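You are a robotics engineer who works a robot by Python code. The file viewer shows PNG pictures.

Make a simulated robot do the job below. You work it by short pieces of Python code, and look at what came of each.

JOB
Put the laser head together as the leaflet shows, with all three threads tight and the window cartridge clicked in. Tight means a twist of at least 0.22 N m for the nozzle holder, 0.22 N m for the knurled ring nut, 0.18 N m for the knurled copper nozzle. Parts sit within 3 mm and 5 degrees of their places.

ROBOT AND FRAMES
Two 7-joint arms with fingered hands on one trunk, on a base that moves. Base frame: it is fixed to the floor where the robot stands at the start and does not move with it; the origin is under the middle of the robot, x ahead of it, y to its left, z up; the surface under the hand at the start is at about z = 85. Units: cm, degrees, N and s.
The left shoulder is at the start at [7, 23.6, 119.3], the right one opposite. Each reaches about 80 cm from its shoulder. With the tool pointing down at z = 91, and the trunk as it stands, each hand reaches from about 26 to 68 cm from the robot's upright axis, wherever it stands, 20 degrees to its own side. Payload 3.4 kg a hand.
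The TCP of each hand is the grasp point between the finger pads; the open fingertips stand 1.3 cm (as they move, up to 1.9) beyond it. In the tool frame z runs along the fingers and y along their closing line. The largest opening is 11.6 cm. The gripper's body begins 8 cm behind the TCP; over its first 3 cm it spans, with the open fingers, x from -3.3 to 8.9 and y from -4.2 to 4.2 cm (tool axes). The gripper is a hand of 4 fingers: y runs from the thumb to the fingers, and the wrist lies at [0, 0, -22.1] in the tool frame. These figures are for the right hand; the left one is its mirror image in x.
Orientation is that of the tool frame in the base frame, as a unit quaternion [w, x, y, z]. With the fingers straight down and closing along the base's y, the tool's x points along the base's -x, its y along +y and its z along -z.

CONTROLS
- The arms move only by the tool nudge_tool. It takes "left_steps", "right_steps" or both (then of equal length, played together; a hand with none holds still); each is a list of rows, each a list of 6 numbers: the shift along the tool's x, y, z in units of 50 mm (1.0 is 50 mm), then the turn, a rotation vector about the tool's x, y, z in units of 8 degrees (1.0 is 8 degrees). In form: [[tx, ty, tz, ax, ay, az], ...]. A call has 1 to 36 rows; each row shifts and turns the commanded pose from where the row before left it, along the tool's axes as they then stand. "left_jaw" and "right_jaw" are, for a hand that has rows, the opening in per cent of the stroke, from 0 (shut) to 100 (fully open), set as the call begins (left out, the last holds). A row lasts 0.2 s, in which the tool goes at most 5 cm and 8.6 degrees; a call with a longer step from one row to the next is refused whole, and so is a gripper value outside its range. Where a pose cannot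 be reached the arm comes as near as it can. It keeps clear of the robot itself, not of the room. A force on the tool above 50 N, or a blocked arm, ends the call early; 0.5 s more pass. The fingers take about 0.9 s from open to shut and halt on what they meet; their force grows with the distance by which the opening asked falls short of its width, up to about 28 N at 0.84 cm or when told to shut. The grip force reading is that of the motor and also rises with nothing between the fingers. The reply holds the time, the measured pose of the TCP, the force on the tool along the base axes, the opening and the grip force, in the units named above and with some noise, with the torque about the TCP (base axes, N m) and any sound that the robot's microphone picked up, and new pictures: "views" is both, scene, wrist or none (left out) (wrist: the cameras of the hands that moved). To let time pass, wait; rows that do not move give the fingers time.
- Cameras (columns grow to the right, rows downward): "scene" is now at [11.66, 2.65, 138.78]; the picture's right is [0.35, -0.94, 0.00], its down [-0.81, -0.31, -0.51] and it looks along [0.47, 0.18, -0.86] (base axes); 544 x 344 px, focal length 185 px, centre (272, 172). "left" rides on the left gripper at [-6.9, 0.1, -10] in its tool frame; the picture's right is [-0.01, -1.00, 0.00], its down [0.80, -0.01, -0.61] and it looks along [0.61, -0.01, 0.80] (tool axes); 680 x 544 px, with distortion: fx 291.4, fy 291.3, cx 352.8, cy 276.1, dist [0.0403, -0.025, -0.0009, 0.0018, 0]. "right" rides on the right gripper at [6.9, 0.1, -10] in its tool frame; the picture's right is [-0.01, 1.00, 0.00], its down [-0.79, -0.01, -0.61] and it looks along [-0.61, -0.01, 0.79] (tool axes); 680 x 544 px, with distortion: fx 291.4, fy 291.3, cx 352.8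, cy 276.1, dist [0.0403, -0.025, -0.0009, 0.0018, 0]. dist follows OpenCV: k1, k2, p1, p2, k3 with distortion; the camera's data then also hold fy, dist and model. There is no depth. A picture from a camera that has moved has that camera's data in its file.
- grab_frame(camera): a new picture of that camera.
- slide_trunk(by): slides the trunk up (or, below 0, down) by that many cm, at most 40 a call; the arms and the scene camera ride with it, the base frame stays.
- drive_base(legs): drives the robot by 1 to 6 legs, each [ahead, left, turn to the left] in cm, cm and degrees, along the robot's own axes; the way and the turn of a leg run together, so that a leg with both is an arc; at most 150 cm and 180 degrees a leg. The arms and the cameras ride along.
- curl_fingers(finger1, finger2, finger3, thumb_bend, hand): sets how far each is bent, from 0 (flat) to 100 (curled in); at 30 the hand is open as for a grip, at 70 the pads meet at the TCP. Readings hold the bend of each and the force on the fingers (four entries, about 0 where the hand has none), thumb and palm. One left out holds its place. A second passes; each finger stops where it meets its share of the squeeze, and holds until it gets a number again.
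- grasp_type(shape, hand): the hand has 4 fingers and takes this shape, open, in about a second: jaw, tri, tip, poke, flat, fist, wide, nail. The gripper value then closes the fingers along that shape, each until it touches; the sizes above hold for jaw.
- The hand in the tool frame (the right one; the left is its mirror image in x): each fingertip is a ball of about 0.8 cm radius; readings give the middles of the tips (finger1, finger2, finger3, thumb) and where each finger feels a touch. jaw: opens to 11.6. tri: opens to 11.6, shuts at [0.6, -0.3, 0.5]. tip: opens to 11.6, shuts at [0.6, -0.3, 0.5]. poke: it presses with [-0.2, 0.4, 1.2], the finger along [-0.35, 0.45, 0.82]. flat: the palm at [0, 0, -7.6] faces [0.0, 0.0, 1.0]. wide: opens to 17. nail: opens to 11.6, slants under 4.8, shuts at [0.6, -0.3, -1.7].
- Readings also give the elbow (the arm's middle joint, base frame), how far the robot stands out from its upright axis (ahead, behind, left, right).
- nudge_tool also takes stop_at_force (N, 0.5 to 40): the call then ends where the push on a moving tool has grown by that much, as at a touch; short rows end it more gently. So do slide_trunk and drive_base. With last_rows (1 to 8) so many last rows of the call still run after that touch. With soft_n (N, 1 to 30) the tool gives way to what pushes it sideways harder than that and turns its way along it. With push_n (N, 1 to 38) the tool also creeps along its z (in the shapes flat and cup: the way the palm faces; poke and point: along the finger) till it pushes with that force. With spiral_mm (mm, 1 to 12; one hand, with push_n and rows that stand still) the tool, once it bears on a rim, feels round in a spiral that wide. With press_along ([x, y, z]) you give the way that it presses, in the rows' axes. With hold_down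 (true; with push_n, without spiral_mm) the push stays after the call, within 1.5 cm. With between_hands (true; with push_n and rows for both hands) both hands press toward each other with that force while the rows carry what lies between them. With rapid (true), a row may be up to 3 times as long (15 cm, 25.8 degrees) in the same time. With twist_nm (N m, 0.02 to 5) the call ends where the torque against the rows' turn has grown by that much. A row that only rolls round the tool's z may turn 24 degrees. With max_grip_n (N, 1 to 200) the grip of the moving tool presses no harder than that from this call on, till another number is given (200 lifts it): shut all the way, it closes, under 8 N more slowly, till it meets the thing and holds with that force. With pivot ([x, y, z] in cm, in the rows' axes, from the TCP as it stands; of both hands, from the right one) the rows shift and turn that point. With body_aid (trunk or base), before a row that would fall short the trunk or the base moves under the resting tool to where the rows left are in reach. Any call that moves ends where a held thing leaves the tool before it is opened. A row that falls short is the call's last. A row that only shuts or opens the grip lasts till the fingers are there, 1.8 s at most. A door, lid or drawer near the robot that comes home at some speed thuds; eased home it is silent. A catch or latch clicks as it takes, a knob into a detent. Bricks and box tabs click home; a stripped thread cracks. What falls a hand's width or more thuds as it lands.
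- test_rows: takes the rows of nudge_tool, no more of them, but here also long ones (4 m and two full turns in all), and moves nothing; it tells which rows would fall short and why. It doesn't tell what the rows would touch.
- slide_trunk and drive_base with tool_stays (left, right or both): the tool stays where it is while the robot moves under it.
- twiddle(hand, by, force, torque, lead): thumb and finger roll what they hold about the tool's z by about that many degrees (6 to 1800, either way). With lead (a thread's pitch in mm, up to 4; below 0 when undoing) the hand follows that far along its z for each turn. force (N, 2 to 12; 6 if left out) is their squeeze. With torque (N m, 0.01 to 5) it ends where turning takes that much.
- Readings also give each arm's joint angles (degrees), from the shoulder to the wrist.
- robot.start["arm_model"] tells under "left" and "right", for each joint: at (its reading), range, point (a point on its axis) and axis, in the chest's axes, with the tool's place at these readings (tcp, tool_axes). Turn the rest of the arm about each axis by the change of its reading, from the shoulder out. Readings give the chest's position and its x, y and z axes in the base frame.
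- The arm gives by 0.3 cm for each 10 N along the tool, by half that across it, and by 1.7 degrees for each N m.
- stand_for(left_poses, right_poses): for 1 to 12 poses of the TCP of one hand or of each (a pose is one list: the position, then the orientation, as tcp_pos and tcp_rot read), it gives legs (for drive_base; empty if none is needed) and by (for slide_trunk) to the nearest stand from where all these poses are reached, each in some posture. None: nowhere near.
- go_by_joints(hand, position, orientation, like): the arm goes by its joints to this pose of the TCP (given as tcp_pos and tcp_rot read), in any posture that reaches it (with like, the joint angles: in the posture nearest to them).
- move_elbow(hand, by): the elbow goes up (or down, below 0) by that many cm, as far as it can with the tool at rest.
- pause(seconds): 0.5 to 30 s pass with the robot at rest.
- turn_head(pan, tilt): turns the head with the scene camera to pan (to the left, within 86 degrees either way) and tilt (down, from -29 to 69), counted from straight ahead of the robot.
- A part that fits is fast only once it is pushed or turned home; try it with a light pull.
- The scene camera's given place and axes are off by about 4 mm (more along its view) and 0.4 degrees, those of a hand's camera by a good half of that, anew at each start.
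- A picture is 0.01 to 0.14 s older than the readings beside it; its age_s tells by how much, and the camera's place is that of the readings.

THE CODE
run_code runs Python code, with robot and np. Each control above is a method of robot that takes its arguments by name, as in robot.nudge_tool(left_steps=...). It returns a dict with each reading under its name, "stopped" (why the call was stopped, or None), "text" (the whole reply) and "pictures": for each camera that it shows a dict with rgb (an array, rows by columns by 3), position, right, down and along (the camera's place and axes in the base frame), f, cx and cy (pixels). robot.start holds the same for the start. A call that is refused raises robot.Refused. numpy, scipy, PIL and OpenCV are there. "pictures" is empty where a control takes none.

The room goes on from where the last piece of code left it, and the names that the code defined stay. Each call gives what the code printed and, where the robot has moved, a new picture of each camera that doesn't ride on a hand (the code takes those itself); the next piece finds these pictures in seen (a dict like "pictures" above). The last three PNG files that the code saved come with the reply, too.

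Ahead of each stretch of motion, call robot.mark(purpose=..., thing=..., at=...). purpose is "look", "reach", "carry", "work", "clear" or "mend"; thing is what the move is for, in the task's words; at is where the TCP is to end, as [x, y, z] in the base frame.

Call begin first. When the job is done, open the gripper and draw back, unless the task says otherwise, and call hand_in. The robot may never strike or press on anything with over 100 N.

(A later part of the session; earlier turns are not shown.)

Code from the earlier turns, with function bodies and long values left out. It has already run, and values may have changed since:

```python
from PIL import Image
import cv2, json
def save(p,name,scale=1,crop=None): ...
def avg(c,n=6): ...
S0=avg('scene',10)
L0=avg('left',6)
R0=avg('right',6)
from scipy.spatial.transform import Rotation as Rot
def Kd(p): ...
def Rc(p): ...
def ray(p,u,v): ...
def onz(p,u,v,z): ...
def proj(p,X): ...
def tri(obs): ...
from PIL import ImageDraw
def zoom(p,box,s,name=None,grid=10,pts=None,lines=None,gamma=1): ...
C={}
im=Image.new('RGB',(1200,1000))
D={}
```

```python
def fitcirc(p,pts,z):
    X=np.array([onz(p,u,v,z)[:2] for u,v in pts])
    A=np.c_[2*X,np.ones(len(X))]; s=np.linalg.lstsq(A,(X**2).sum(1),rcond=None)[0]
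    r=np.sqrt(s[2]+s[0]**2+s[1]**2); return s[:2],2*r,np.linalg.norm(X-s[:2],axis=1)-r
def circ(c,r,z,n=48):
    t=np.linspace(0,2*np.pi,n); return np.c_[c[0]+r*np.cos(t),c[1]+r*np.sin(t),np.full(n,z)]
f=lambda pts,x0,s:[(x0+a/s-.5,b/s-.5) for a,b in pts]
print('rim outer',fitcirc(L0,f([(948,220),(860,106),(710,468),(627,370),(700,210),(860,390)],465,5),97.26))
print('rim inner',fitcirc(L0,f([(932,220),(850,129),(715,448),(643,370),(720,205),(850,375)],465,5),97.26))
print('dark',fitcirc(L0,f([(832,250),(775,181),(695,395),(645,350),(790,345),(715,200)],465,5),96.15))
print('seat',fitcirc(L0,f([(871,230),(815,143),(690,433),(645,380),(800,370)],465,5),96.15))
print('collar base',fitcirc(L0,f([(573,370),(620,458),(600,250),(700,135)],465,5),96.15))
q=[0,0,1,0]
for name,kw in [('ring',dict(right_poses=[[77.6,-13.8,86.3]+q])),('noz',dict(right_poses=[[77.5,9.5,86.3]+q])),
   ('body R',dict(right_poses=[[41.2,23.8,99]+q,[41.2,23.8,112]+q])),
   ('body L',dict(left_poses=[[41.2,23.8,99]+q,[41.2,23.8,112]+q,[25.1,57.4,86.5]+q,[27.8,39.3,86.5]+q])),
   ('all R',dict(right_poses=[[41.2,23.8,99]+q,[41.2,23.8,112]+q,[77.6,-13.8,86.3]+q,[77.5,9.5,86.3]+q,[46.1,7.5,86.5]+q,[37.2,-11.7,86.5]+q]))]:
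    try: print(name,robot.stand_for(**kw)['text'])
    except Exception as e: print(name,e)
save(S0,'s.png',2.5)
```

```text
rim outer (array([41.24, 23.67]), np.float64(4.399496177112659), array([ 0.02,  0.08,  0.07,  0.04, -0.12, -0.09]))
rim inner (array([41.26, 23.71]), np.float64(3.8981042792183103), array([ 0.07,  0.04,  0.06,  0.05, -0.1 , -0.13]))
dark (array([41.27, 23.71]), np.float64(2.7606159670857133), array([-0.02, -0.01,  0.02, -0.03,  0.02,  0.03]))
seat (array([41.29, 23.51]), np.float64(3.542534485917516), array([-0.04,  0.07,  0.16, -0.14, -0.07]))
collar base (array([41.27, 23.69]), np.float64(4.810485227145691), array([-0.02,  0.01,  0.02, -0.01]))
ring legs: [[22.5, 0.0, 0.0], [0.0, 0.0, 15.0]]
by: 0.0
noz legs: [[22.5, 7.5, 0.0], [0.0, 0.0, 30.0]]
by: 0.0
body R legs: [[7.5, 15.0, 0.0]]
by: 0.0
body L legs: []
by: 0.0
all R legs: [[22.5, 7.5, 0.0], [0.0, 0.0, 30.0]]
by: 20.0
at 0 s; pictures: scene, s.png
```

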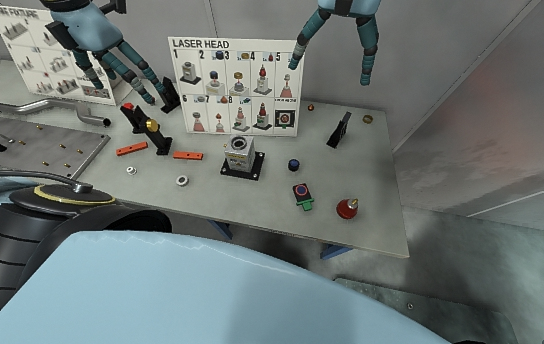

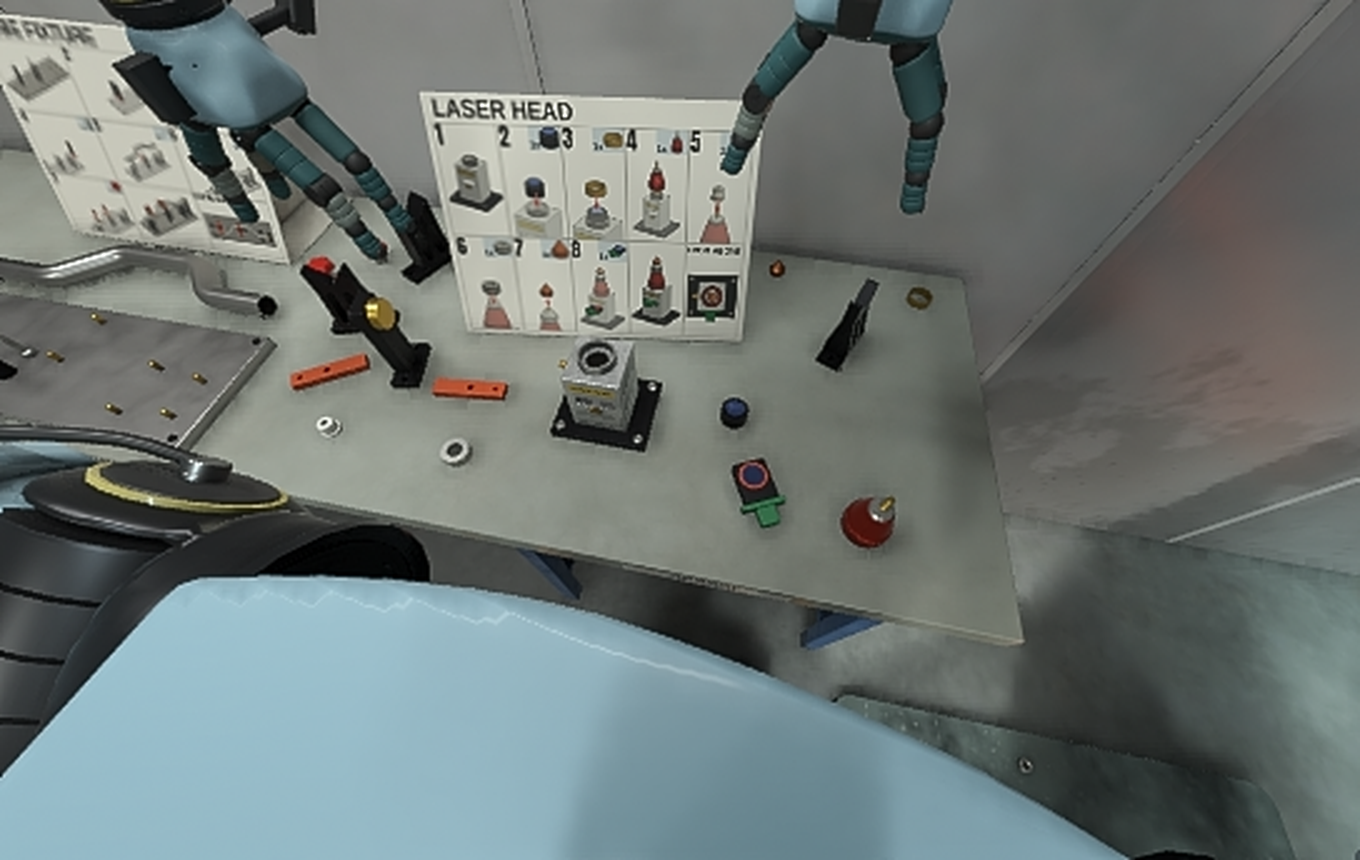

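```python
zoom(L0,(380,180,680,480),4,'a.png',grid=20,gamma=0.6)
zoom(S0,(180,190,480,344),4,'b.png',grid=20,gamma=0.6)
zoom(R0,(0,0,420,400),3,'c.png',grid=20,gamma=0.8)
AM=robot.start['arm_model']
def fk_chest(h,q):
    m=AM[h]; R=np.eye(3); t=np.zeros(3); pts=[]
    for i in range(7):
        a=np.array(m['axis'][i]);a/=np.linalg.norm(a); p=np.array(m['point'][i])
        pts.append(R@p+t)
        Ri=Rot.from_rotvec(a*np.radians(q[i]-m['at'][i])).as_matrix()
        t=R@(p-Ri@p)+t; R=R@Ri
    return R@np.array(m['tcp'])+t, R@np.array(m['tool_axes']).T, np.array(pts)
for h in ['left','right']:
    print(fk_chest(h,np.zeros(7)))
```

```text
(array([  6.9 ,  23.55, -79.78]), array([[ 0.,  1.,  0.],
       [ 1., -0.,  0.],
       [ 0.,  0., -1.]]), array([[  6.74,  16.71,   0.05],
       [  6.74,  23.4 ,   0.06],
       [  6.76,  23.42,  -8.14],
       [  9.67,  23.45, -27.28],
       [  6.82,  23.47, -37.  ],
       [  6.86,  23.51, -57.64],
       [  6.87,  23.52, -63.14]]))
(array([  6.91, -23.67, -79.86]), array([[ 0.,  1.,  0.],
       [ 1., -0.,  0.],
       [ 0.,  0., -1.]]), array([[  6.74, -17.13,  -0.01],
       [  6.74, -23.82,  -0.02],
       [  6.76, -23.8 ,  -8.24],
       [  9.66, -23.77, -27.37],
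       [  6.82, -23.75, -37.08],
       [  6.86, -23.72, -57.72],
       [  6.87, -23.7 , -63.22]]))
at 0 s; pictures: a.png, b.png, c.png
```

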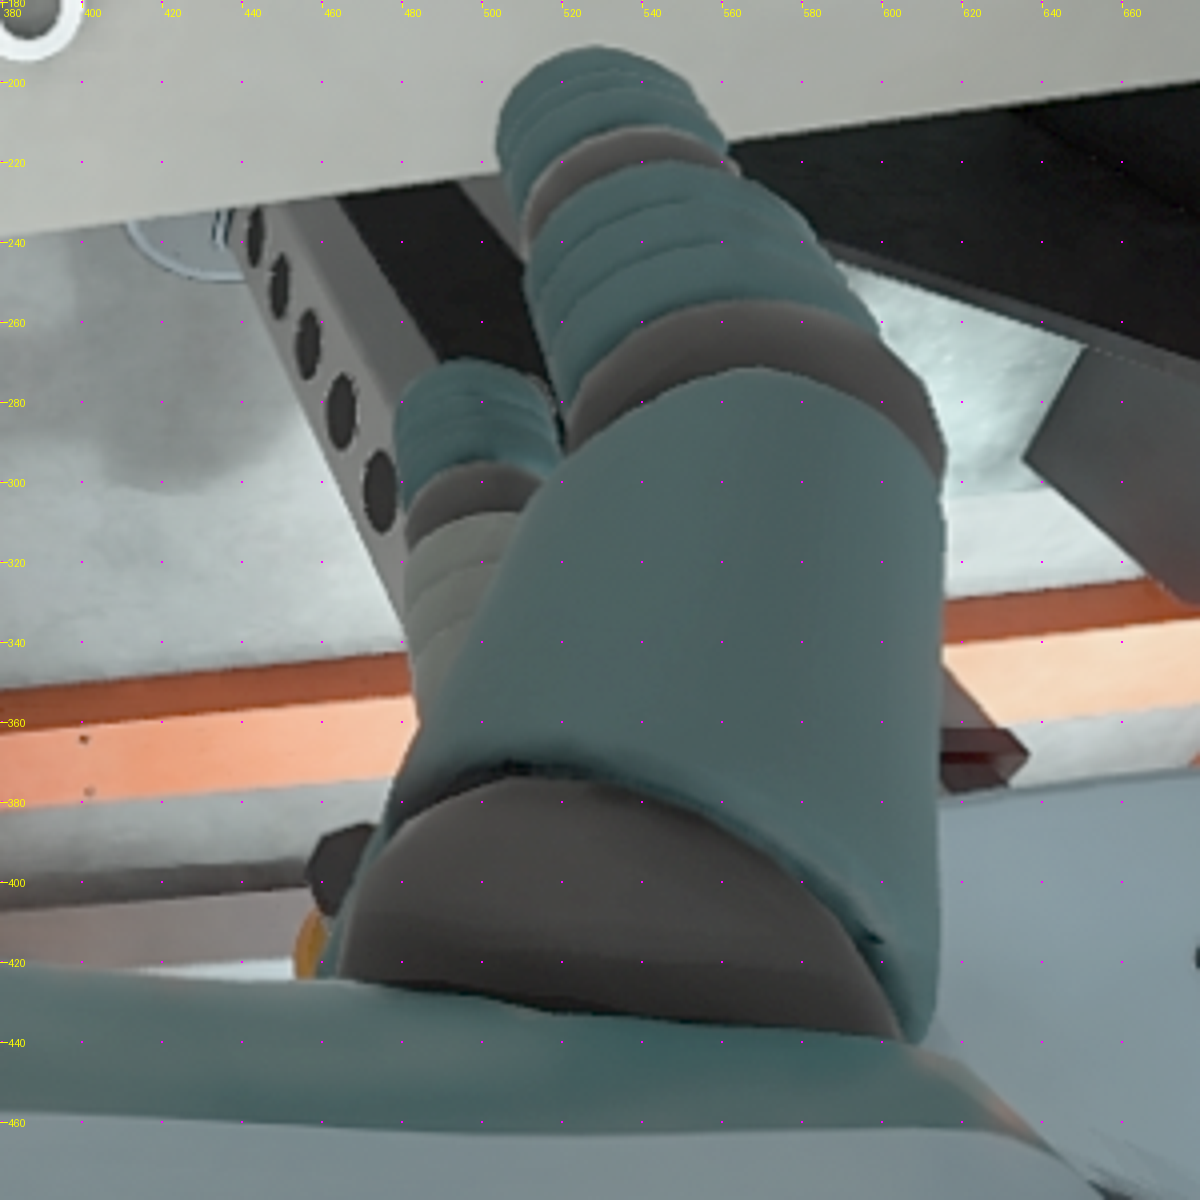

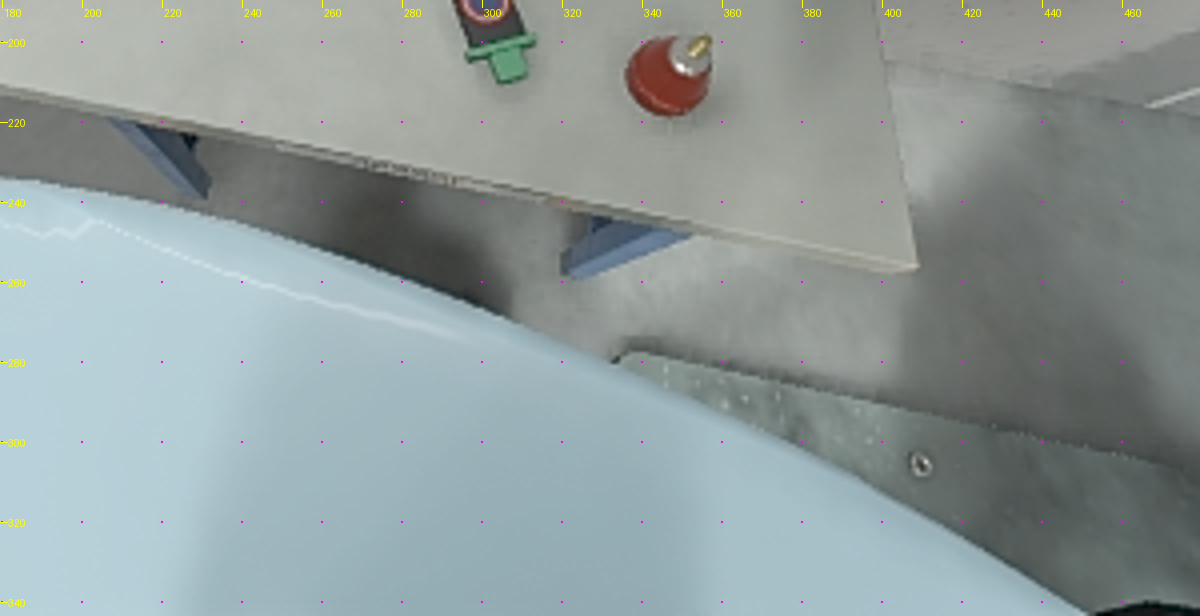

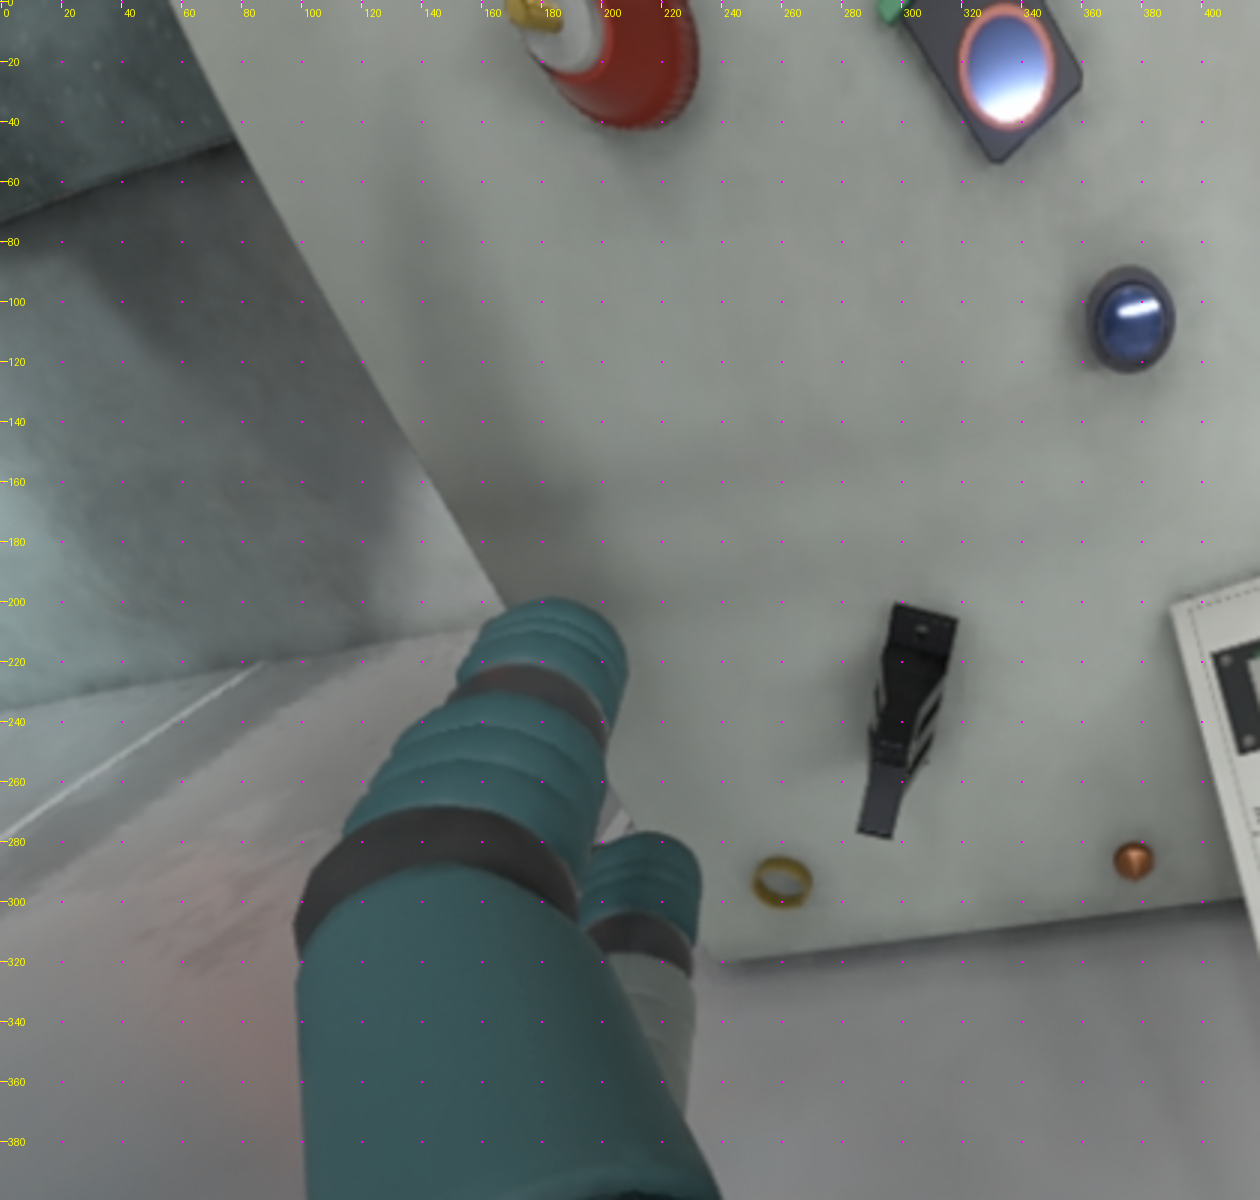

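```python
for n,p,u,v,z in [('leg1 foot',S0,231,238,0),('leg2 foot',S0,322,258,0),('wall foot',S0,402,205,0),('wall foot',S0,480,218,0),('wall foot R',R0,0,236,0),('wall foot R',R0,157,209,0),
  ('far edge',R0,240,320,85),('far edge',R0,414,299,85),('right edge',R0,57,0,85),('near edge',L0,680,200,85),('near edge',L0,380,238,85),('near edge',L0,205,259,85),
  ('robot wheel',L0,430,249,5),('robot wheel',L0,412,236,5),('col',L0,440,232,20),('noz',R0,377.3,286,85.5),('ring',R0,260.2,293.7,85.6),('noz',S0,310.3,107.3,85.5),('ring',S0,367.3,118.7,85.6)]:
    print(n,onz(p,u,v,z))
for z in [0,20,40,60,80]:
    print(z,onz(S0,214,220,z),onz(S0,350,248,z))
```

```text
leg1 foot [26.27 39.54  0.  ]
leg2 foot [ 36.54 -24.57   0.  ]
wall foot [ 96.25 -74.89   0.  ]
wall foot [ 106.24 -130.51    0.  ]
wall foot R [ 112.83 -176.94    0.  ]
wall foot R [ 99.12 -89.46   0.  ]
far edge [ 86.92 -21.17  85.  ]
far edge [81.07 16.41 85.  ]
right edge [ 34.75 -30.02  85.  ]
near edge [25.25 -2.42 85.  ]
near edge [18.8 39.2 85. ]
near edge [14.54 67.37 85.  ]
robot wheel [-32.9    5.83   5.  ]
robot wheel [-25.88  15.39   5.  ]
col [-15.52   7.98  20.  ]
noz [77.11  8.62 85.5 ]
ring [ 78.83 -14.95  85.6 ]
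noz [76.26  9.84 85.5 ]
ring [ 77.76 -13.28  85.6 ]
0 [33.39 57.5   0.  ] [ 49.76 -41.47   0.  ]
20 [30.26 49.6  20.  ] [ 44.27 -35.11  20.  ]
40 [27.12 41.69 40.  ] [ 38.78 -28.75  40.  ]
60 [23.99 33.79 60.  ] [ 33.29 -22.39  60.  ]
80 [20.86 25.88 80.  ] [ 27.8  -16.04  80.  ]
at 0 s; pictures: none, as the robot has not moved
```

```python
from scipy.optimize import least_squares
def Rz(a): return Rot.from_euler('z',a,degrees=True).as_matrix()
RD=np.array([[-1,0,0],[0,1,0],[0,0,-1.]])
def Rtool(yaw=0,tilt=0,az=0):
    # tool down, turned by yaw (ccw from above); tilt: fingers lean toward azimuth az
    ax=np.array([np.sin(np.radians(az)),-np.cos(np.radians(az)),0])
    return Rot.from_rotvec(ax*np.radians(tilt)).as_matrix()@Rz(yaw)@RD
def q2R(q): return Rot.from_quat([q[1],q[2],q[3],q[0]]).as_matrix()
def R2q(R):
    q=Rot.from_matrix(R).as_quat(); return [q[3],q[0],q[1],q[2]]
def ik(h,pos,R,stand,q0=None):
    bx,by,hd,zc=stand
    Rb=Rz(hd); p=Rb.T@(np.array(pos)-[bx,by,zc]); Rt=Rb.T@R
    rg=np.array(AM[h]['range']); q0=np.array(AM[h]['at'] if q0 is None else q0,float)
    def res(q):
        t,Rr,pts=fk_chest(h,q)
        return np.r_[t-p,20*Rot.from_matrix(Rr@Rt.T).as_rotvec(),0.0015*(q-q0)*[1,1,1,1,1,1,.1]]
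    s=least_squares(res,np.clip(q0,rg[:,0]+4,rg[:,1]-4),bounds=(rg[:,0]+3,rg[:,1]-3))
    t,Rr,pts=fk_chest(h,s.x)
    return s.x,np.linalg.norm(s.fun[:6]),Rb@pts[3]+[bx,by,zc]
print(Rtool(0,20,0))
T={'ring':('right',[78.3,-14.2,86.4],Rtool(10)),'noz':('right',[76.8,9.2,86.4],Rtool(20,12,30)),'noz0':('right',[76.8,9.2,86.4],Rtool(20)),
 'body':('right',[41.2,23.8,99],Rtool(40)),'top':('right',[41.2,23.8,110],Rtool(60)),'holder':('right',[37.2,-11.7,87],Rtool(120)),
 'cer':('left',[25.1,57.4,86.5],Rtool(0)),'nut':('left',[27.8,39.3,86.5],Rtool(0)),'topL':('left',[41.2,23.8,108],Rtool(0))}
for stand in [(12,3,10,119.4),(12,3,20,119.4),(15,3,15,119.4),(15,3,15,127),(10,3,25,119.4)]:
    print(stand)
    for k,(h,p,R) in T.items():
        q,e,el=ik(h,p,R,stand); print('  ',k,q.round(0),round(e,2),el.round(0))
```

```text
[[-0.94  0.    0.34]
 [ 0.    1.    0.  ]
 [-0.34  0.   -0.94]]
(12, 3, 10, 119.4)
   ring [  87.   21. -117.   35.  -68.   72.  101.] 0.0 [ 50. -22. 117.]
   noz [  84.   -6. -116.   25.  -71.   62.  109.] 0.0 [ 48.  -9. 115.]
   noz0 [  81.  -12. -109.   11.  -75.   72.  103.] 2.75 [ 47.  -7. 114.]
   body [ 111.  -15. -103.   84.  -67.   75.  153.] 0.0 [ 45.  -6. 128.]
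   top [121. -13. -94.  78. -58.  86. 129.] 0.0 [ 43.  -7. 133.]
   holder [ 115.   43. -144.  141.  -97.   56.   69.] 3.95 [ 46. -33. 126.]
   cer [  19.  124.  -68.  120.  -76.   38. -103.] 0.0 [  7.  50. 132.]
   nut [  2. 114. -42. 141. -98.  48. -58.] 2.78 [ 12.  53. 129.]
   topL [-16. 144.  37. 132. -43.  65. -43.] 0.0 [ 20.  43. 141.]
(12, 3, 20, 119.4)
   ring [  95.   44. -123.   59.  -71.   67.  110.] 0.0 [ 52. -26. 120.]
   noz [  92.   19. -120.   57.  -77.   56.  126.] 0.0 [ 54. -14. 119.]
   noz0 [  84.    2. -115.   21.  -68.   75.  107.] 0.0 [ 51.  -6. 115.]
   body [ 111.   -2. -105.   94.  -69.   74.  161.] 0.0 [ 49.  -5. 128.]
   top [120.  -1. -95.  89. -59.  86. 137.] 0.0 [ 48.  -6. 133.]
   holder [ 110.   60. -144.  141.  -99.   64.   66.] 6.53 [ 49. -33. 122.]
   cer [ 11. 111. -46. 117. -84.  51. -96.] 0.0 [  2.  52. 128.]
   nut [   1.   90.  -28.  141. -110.   74.  -56.] 0.73 [  3.  54. 118.]
   topL [-42. 144.  63. 123. -55.  76. -37.] 0.0 [ 21.  46. 136.]
(15, 3, 15, 119.4)
   ring [  96.   40. -123.   64.  -72.   66.  114.] 0.0 [ 54. -28. 120.]
   noz [  93.   14. -120.   60.  -79.   56.  130.] 0.0 [ 55. -15. 119.]
   noz0 [  85.   -0. -116.   29.  -69.   74.  112.] 0.0 [ 53.  -9. 116.]
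   body [ 111.  -10. -102.   92.  -69.   74.  162.] 0.0 [ 50.  -5. 128.]
   top [121.  -8. -93.  87. -59.  85. 138.] 0.0 [ 48.  -6. 133.]
   holder [ 111.   41. -144.  141.  -96.   57.   75.] 6.77 [ 52. -29. 125.]
   cer [  18.  122.  -65.  121.  -78.   39. -103.] 0.0 [  7.  50. 132.]
   nut [ -1. 111. -38. 141. -99.  51. -60.] 3.23 [ 11.  53. 128.]
   topL [-19. 144.  44. 134. -43.  65. -42.] 0.0 [ 21.  44. 141.]
(15, 3, 15, 127)
   ring [  85.   35. -122.   54.  -71.   59.  110.] 0.0 [ 54. -25. 123.]
   noz [  82.    8. -121.   48.  -79.   50.  126.] 0.0 [ 54. -13. 122.]
   noz0 [  74.   -8. -115.   11.  -72.   68.  105.] 0.86 [ 50.  -6. 118.]
   body [ 104.  -13. -110.   91.  -76.   67.  164.] 0.0 [ 50.  -3. 132.]
   top [114.  -9. -99.  91. -65.  77. 141.] 0.0 [ 49.  -5. 138.]
   holder [  89.   50. -144.  141. -132.   60.   88.] 2.95 [ 51. -32. 124.]
   cer [  4. 111. -60. 113. -88.  31. -95.] 0.0 [ 10.  53. 134.]
   nut [  -7.   98.  -46.  140. -130.   52.  -44.] 0.0 [ 10.  54. 129.]
   topL [-33. 144.  43. 138. -61.  57. -31.] 0.0 [ 26.  45. 146.]
(10, 3, 25, 119.4)
   ring [  95.   50. -124.   58.  -70.   67.  108.] 0.0 [ 52. -25. 119.]
   noz [  93.   27. -121.   59.  -77.   56.  126.] 0.0 [ 54. -14. 119.]
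   noz0 [  85.   12. -116.   27.  -68.   74.  108.] 0.0 [ 52.  -7. 116.]
   body [ 111.    5. -106.   98.  -70.   74.  162.] 0.0 [ 50.  -5. 129.]
   top [120.   7. -97.  92. -60.  86. 138.] 0.0 [ 48.  -6. 133.]
   holder [ 109.   75. -144.  141. -101.   69.   59.] 6.67 [ 45. -36. 120.]
   cer [  6.  92. -27. 111. -96.  70. -93.] 0.0 [ -3.  53. 120.]
   nut [  18.   72.  -39.  136. -116.   89.  -60.] 0.0 [  0.  52. 110.]
   topL [-63. 144.  83. 117. -67.  85. -36.] 1.51 [ 20.  49. 130.]
at 0 s; pictures: none, as the robot has not moved
```

```python
from scipy.spatial.transform import Slerp
from scipy.interpolate import PchipInterpolator
ST={'last':robot.start}
LOG=[]
def upd(r):
    if 'right_tcp_pos' in r: ST['last']=r
    return r
def pose(h,r=None):
    r=r or ST['last']; return np.array(r[h+'_tcp_pos'],float),q2R(r[h+'_tcp_rot'])
def rows_from(poses):
    out=[]
    for (p0,Ra),(p1,Rb) in zip(poses[:-1],poses[1:]):
        out.append([float(x) for x in np.r_[Ra.T@(p1-p0)/5,np.degrees(Rot.from_matrix(Ra.T@Rb).as_rotvec())/8]])
    return out
def path(start,wps,v=3.5,w=7.5,n=None,ease=True):
    Ps=[np.array(start[0],float)]+[np.array(p,float) for p,_ in wps]
    Rs=[start[1]]
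    for _,R in wps: Rs.append(Rs[-1] if R is None else R)
    d=[max(np.linalg.norm(Ps[i+1]-Ps[i])/v,np.degrees(Rot.from_matrix(Rs[i].T@Rs[i+1]).magnitude())/w,1e-3) for i in range(len(wps))]
    s=np.r_[0,np.cumsum(d)]
    fp=PchipInterpolator(s,np.array(Ps)); fr=Slerp(s,Rot.from_matrix(np.array(Rs)))
    N=n or max(1,int(np.ceil(s[-1]))+(2 if ease and s[-1]>1.5 else 0))
    while True:
        wt=np.ones(N)
        if ease and N>=4:
            wt[0]=.45;wt[-1]=.3;wt[-2]=.7
            if N>=6: wt[1]=.85
        t=np.clip(np.r_[0,np.cumsum(wt)]/wt.sum()*s[-1],0,s[-1])
        poses=[(fp(x),fr(x).as_matrix()) for x in t]
        rows=rows_from(poses); a=np.array(rows)
        if np.linalg.norm(a[:,:3],axis=1).max()<0.98 and np.linalg.norm(a[:,3:],axis=1).max()<1.06: return rows
        N+=1
def yawof(R): 
    x=-R[:,0]; return np.degrees(np.arctan2(x[1],x[0]))
def show(r,h):
    p,R=pose(h,r)
    print('t',r['clock'],'stopped:',r['stopped'],'| pos',p,'yaw %.1f'%yawof(R),'z',np.round(R[:,2],3).tolist(),'F',r[h+'_ft_force'],'M',r[h+'_moment'],'gap',r[h+'_finger_gap'],'grip',r[h+'_grip_force'])
    print('   tips',r[h+'_fingertips'],'ff',r[h+'_finger forces'],'q',r[h+'_joint angles'])
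    known=set(robot.start.keys())
    for k in r:
        if k not in known: print('   ',k,':',r[k])
def move(h,wps,v=3.5,w=7.5,jaw=None,test=False,ease=True,n=None,tail=0,**kw):
    rows=path(pose(h),wps,v,w,n,ease)+[[0]*6]*tail
    if test:
        t=robot.test_rows(**{h+'_steps':rows}); print(len(rows),t['text']); return t
    if jaw is not None: kw[h+'_jaw']=jaw
    r=upd(robot.nudge_tool(**{h+'_steps':rows},**kw)); show(r,h); return r
PIC={}
def snap(h,name,n=4):
    p=avg(h,n); p['hand']=h
    if h!='scene': p['tcp']=pose(h); p['tips']=np.array(ST['last'][h+'_fingertips'])
    PIC[name]=p; return p
R0['hand']='right';R0['tcp']=pose('right');R0['tips']=np.array(robot.start['right_fingertips']);PIC['R0']=R0
L0['hand']='left';L0['tcp']=pose('left');L0['tips']=np.array(robot.start['left_fingertips']);PIC['L0']=L0
tgt=[46.1,7.4,97]
t=move('right',[(tgt,Rtool(35))],test=True)
t=move('right',[(tgt,Rtool(35)),([46.1,7.4,86.8],Rtool(60))],test=True)
for stand in [(5,2,40,119.4),(6,2,35,119.4)]:
    print(stand)
    for k,(h,p,R) in {'ring':('right',[78.3,-14.2,86.4],Rtool(10)),'noz':('right',[76.8,9.2,86.4],Rtool(20)),'body':('right',[41.2,23.8,99],Rtool(70))}.items():
        q,e,el=ik(h,p,R,stand); print('  ',k,q.round(0),round(e,2),el.round(0))
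```

```text
9 every row is in reach
right fingertips at the last pose, as now bent (base frame): [[40.7, 11.6, 96.5], [43.8, 13.8, 96.5], [51.4, 3.0, 96.5], [48.3, 0.8, 96.5]]
13 every row is in reach
right fingertips at the last pose, as now bent (base frame): [[39.4, 9.0, 86.3], [41.3, 12.3, 86.3], [52.7, 5.7, 86.4], [50.8, 2.4, 86.4]]
(5, 2, 40, 119.4)
   ring [  96.   67. -126.   54.  -70.   68.  102.] 0.0 [ 51. -22. 119.]
   noz [  88.   35. -118.   37.  -67.   71.  109.] 0.0 [ 52.  -7. 117.]
   body [ 113.   27. -112.  107.  -73.   75.  133.] 0.0 [ 50.  -4. 128.]
(6, 2, 35, 119.4)
   ring [  95.   60. -124.   53.  -69.   68.  103.] 0.0 [ 51. -23. 119.]
   noz [  85.   24. -116.   27.  -67.   74.  106.] 0.0 [ 51.  -6. 116.]
   body [ 112.   19. -110.  102.  -72.   74.  132.] 0.0 [ 50.  -5. 128.]
at 0 s; pictures: scene
```

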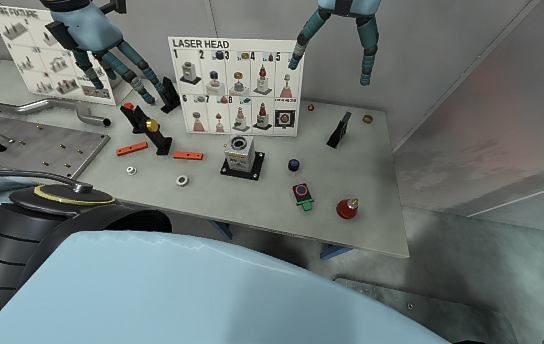

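```python
robot.mark(purpose="reach",thing="lens",at=[46.1,7.4,86.8])
r=move('right',[([46.5,6.3,111],Rtool(45))])
R1=snap('right','R1'); save(R1,'a.png',1.7)
```

```text
t 3.0 stopped: None | pos [ 46.44   6.22 111.14] yaw 44.8 z [0.001, -0.002, -1.0] F [0.8, -0.2, 1.0] M [0.0, -0.02, 0.0] gap 11.59 grip 0.1
   tips [[1.86, 6.62, 0.49], [-1.95, 6.58, 0.53], [-1.96, -6.49, 0.51], [1.88, -6.6, 0.57]] ff [0.0, 0.0, 0.1, 0.0, 0.0, 0.0] q [115.3, -0.1, -97.9, 67.9, -63.9, 92.6, 112.0]
    right joints allow a turn about the tool's z of : [80.0, -280.0]
at 3 s; pictures: scene, a.png
```

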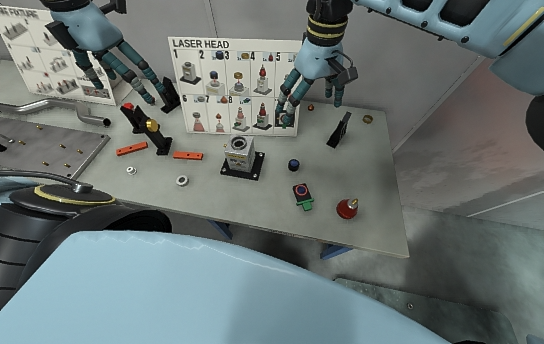

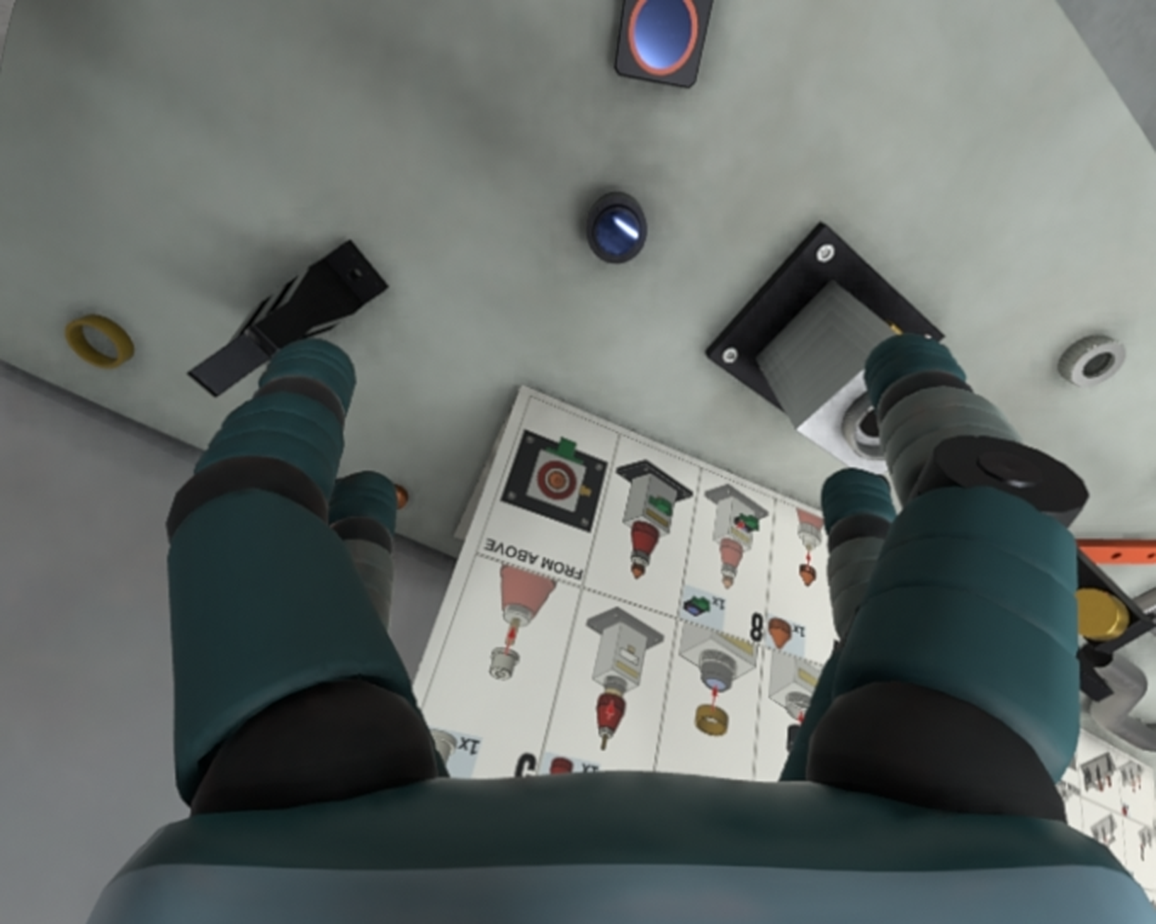

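```python
R1=snap('right','R1',8)
im=Image.fromarray(R1['rgb']).crop((270,255,500,460)).rotate(180).resize((1380,1230),Image.BICUBIC); im.save('a.png')
im=Image.new('RGB',(1300,900))
im.paste(zoom(R1,(340,105,390,160),9),(0,0))
im.paste(zoom(R1,(30,178,85,222),9),(0,500))
im.paste(zoom(R1,(615,190,670,235),9),(500,0))
im.paste(zoom(R1,(355,0,425,58),8),(500,420))
im.save('b.png')
zoom(R1,(405,120,565,285),7,'c.png')
```

```text
at 3 s; pictures: a.png, b.png, c.png
```

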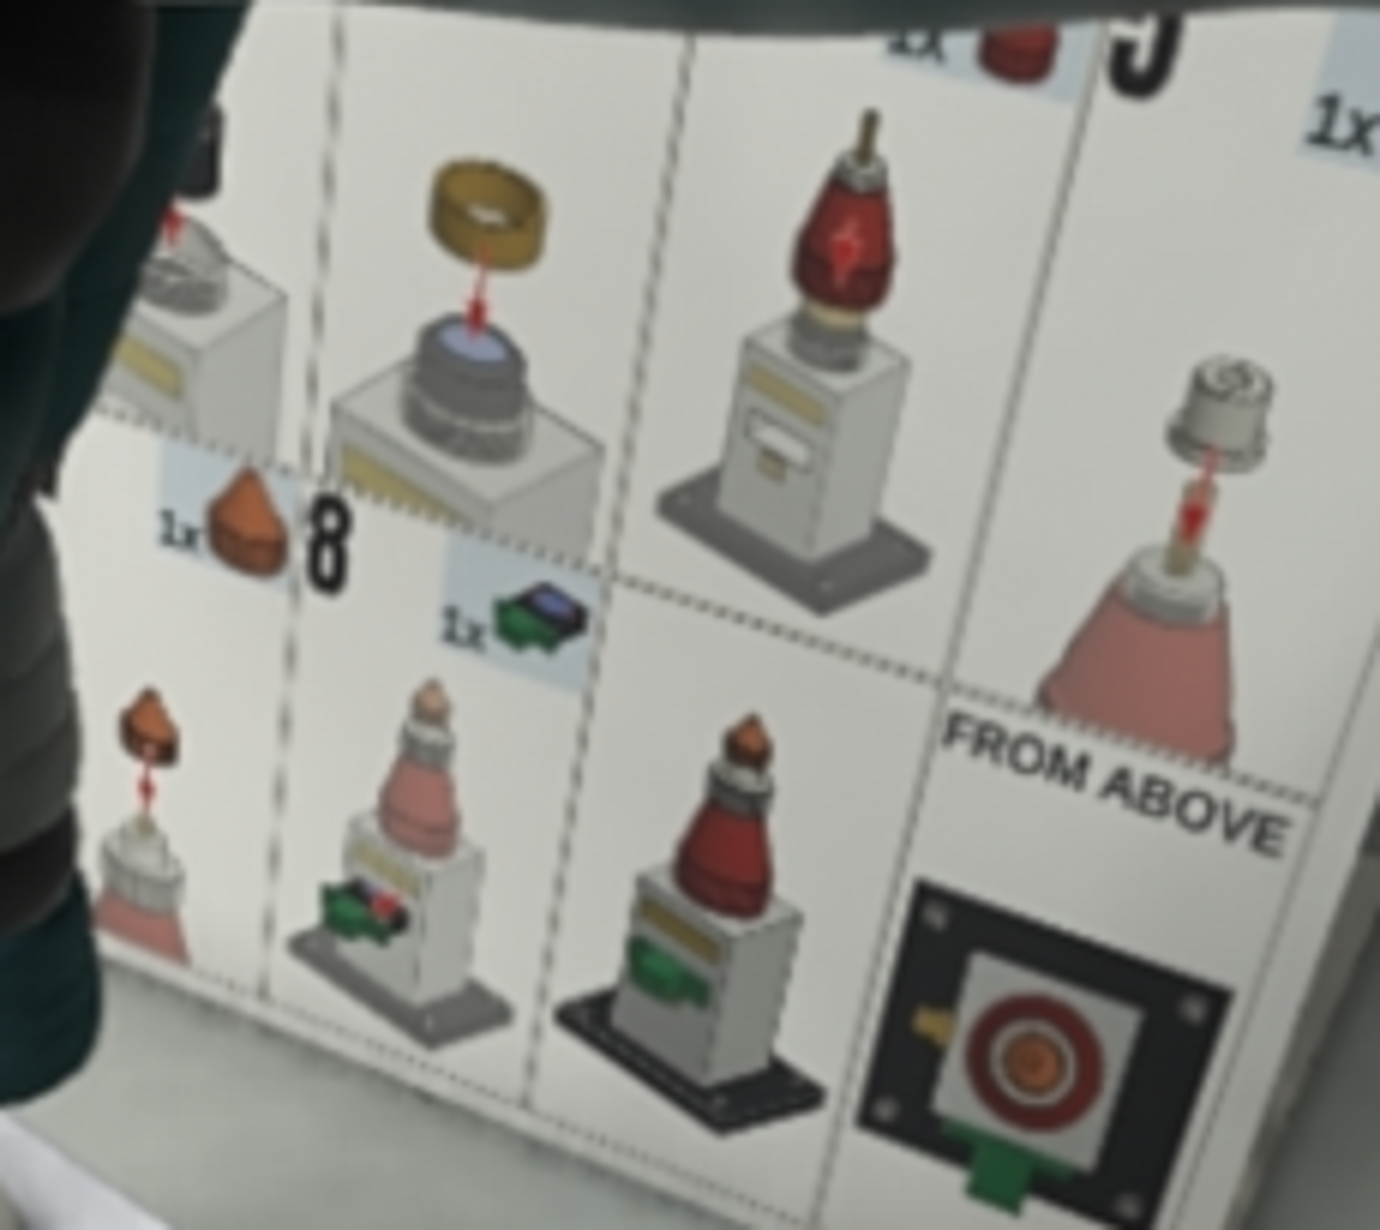

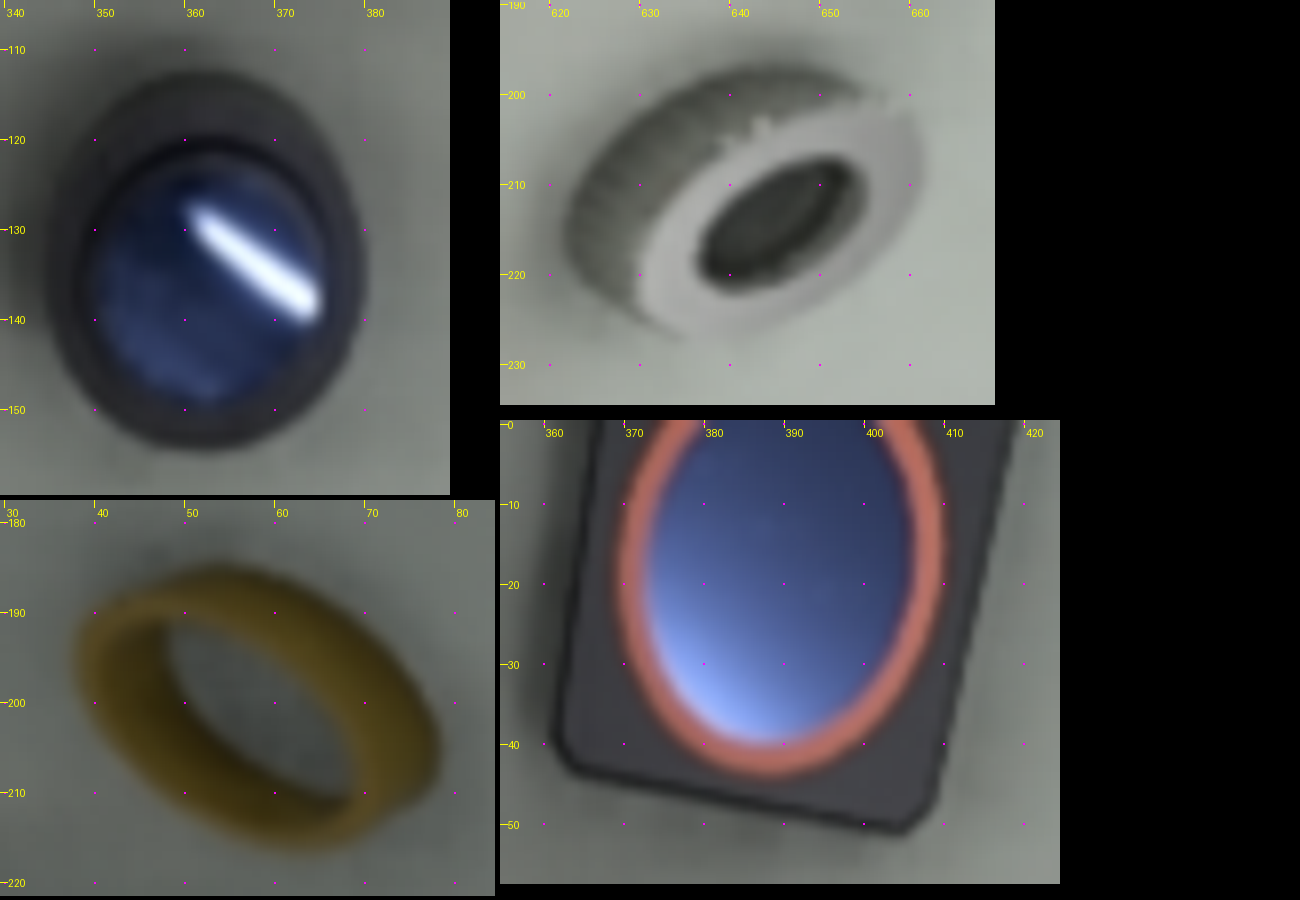

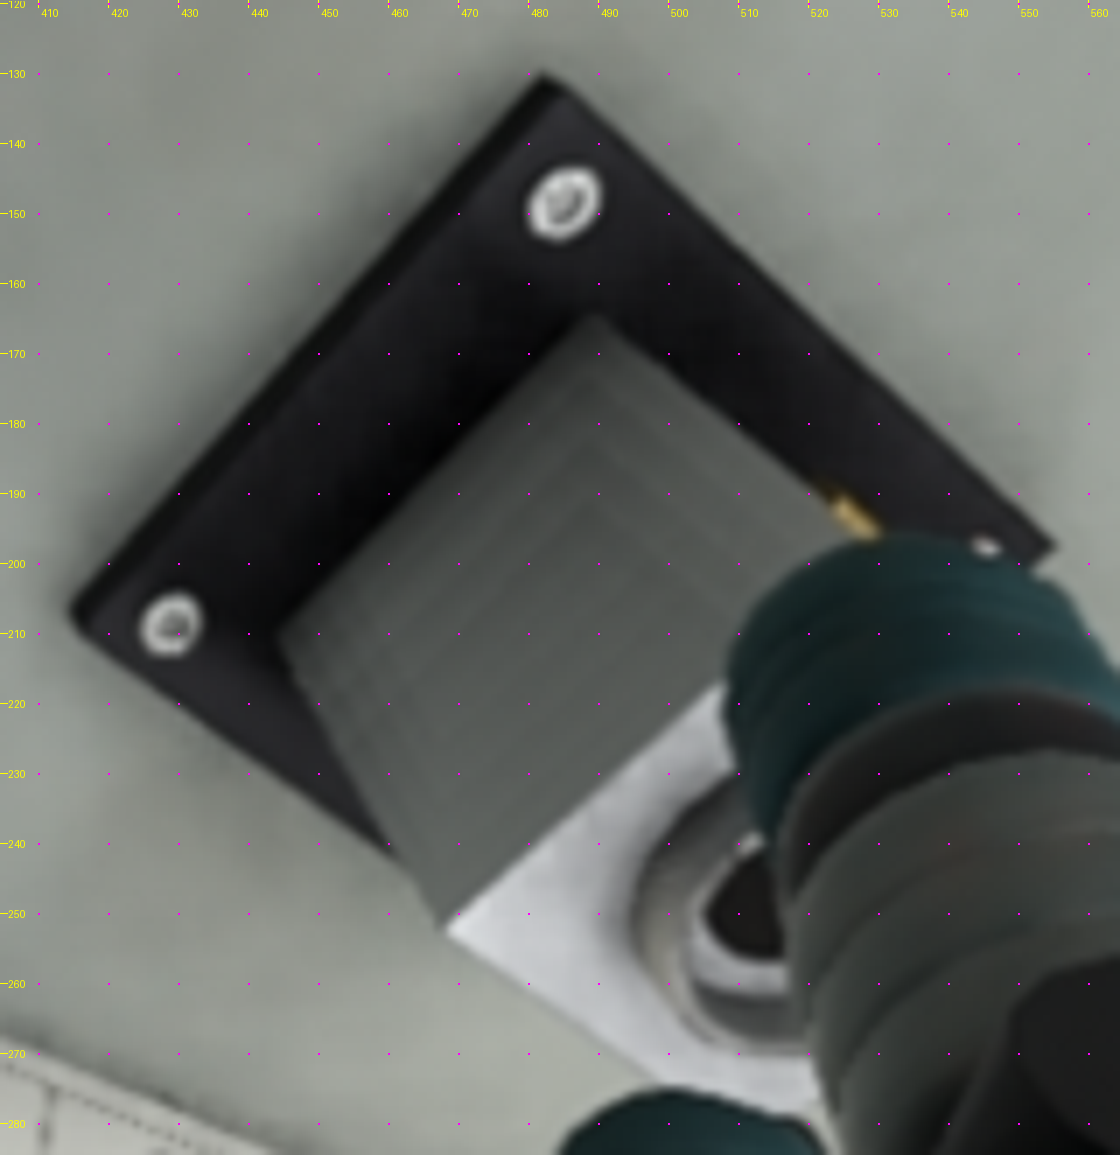

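```python
X,e=tri([(R0,376.5,107),(R1,362.3,137),(S0,293.5,162.7)]); print(X,e)
r=move('right',[([46.1,7.3,95],Rtool(75))],jaw=45)
R2=snap('right','R2',6); save(R2,'a.png',1.7)
```

```text
[46.06  7.43 87.05] [array([ 2.84, -0.79]), array([0.55, 1.86]), array([1.49, 0.55])]
t 5.1 stopped: None | pos [46.1   7.43 94.95] yaw 75.4 z [0.004, -0.002, -1.0] F [-0.5, -0.3, -0.8] M [0.02, -0.03, 0.01] gap 5.15 grip 0.0
   tips [[1.87, 3.46, 0.45], [-1.85, 3.46, 0.51], [-1.9, -3.39, 0.46], [1.97, -3.4, 0.38]] ff [0.0, 0.0, 0.0, 0.0, 0.0, 0.1] q [99.6, -1.1, -105.9, 74.2, -76.4, 77.4, 87.2]
    right joints allow a turn about the tool's z of : [90.0, -260.0]
at 5 s; pictures: scene, a.png
```

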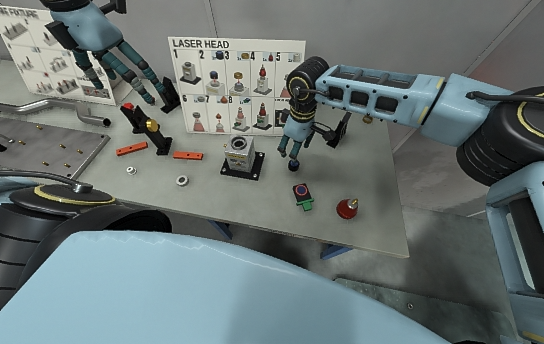

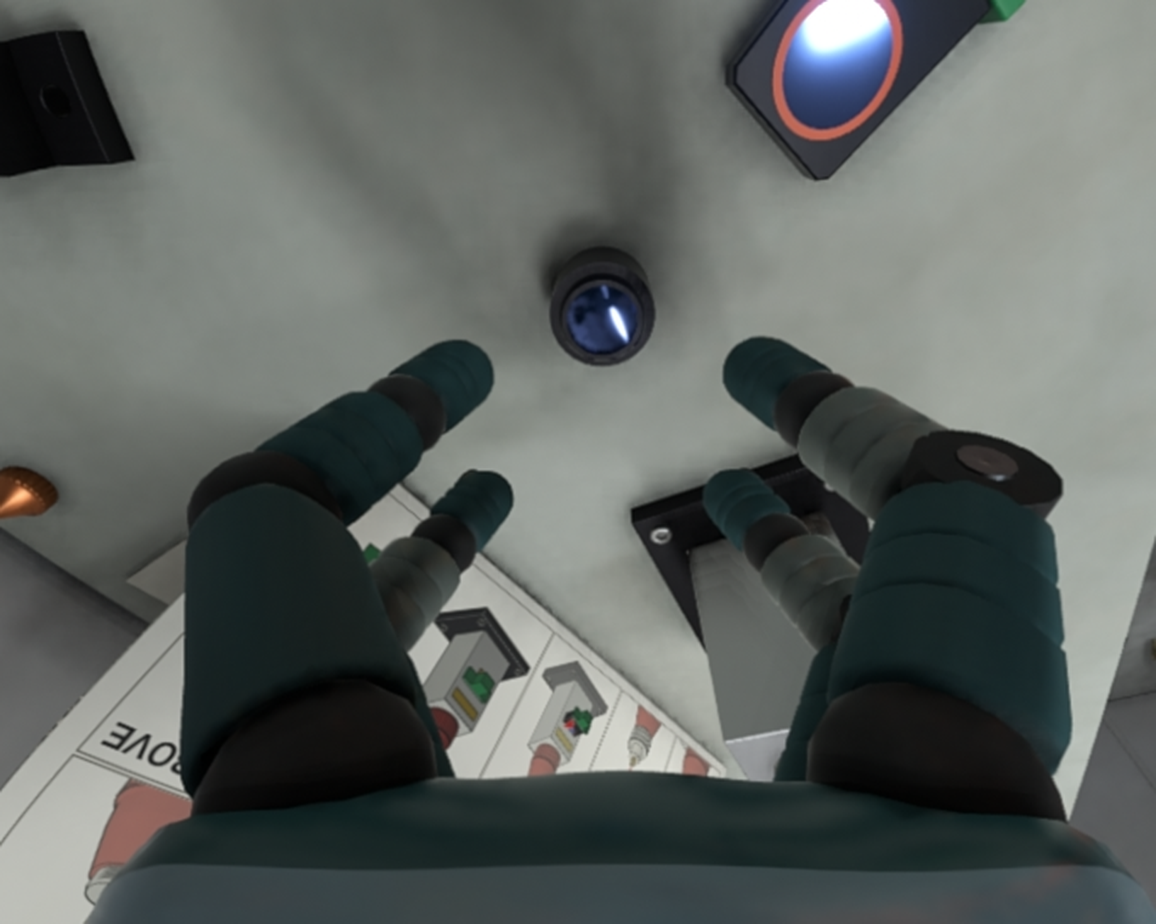

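```python
zoom(R2,(310,135,400,225),12,'a.png',gamma=0.6)
im=Image.new('RGB',(1300,1000))
tp,Rt=R2['tcp']
tips=(Rt@R2['tips'].T).T+tp
def sph(p,c,r):
    o=np.array(p['position']); w=c-o; dist=np.linalg.norm(w); w/=dist
    a=np.cross(w,[0.3,0.2,1]);a/=np.linalg.norm(a);b=np.cross(w,a); t=np.linspace(0,2*np.pi,40)
    rr=r*np.sqrt(1-(r/dist)**2); cc=o+w*(dist-r*r/dist)
    return proj(p,cc+rr*(np.outer(np.cos(t),a)+np.outer(np.sin(t),b)))
zoom(R2,(230,185,480,335),5,'b.png',lines=[sph(R2,c,.8) for c in tips],gamma=.7)
im.paste(zoom(R2,(420,0,610,112),6,gamma=.7),(0,0))
im.paste(zoom(R2,(0,268,45,312),7,gamma=.7),(0,680))
im.paste(zoom(R2,(365,292,420,335),7,gamma=.7),(330,680))
im.paste(zoom(R2,(10,10,90,105),3,gamma=.5),(740,680))
im.save('c.png')
for k in ['R0','R1','R2']:
    p=PIC[k]; tp,Rt=p['tcp']; print(Rt.T@(p['position']-tp), (Rt.T@Rc(p)).T.round(4).tolist())
```

```text
[  6.9    0.08 -10.12] [[-0.0094, 1.0, 0.0008], [-0.7935, -0.0069, -0.6086], [-0.6086, -0.0063, 0.7935]]
[  6.9    0.16 -10.09] [[-0.0089, 1.0, 0.0001], [-0.7944, -0.007, -0.6074], [-0.6074, -0.0054, 0.7944]]
[ 7.18  0.18 -9.97] [[-0.0105, 0.9999, -0.0015], [-0.7947, -0.0093, -0.6069], [-0.6069, -0.0052, 0.7948]]
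at 5 s; pictures: a.png, b.png, c.png
```

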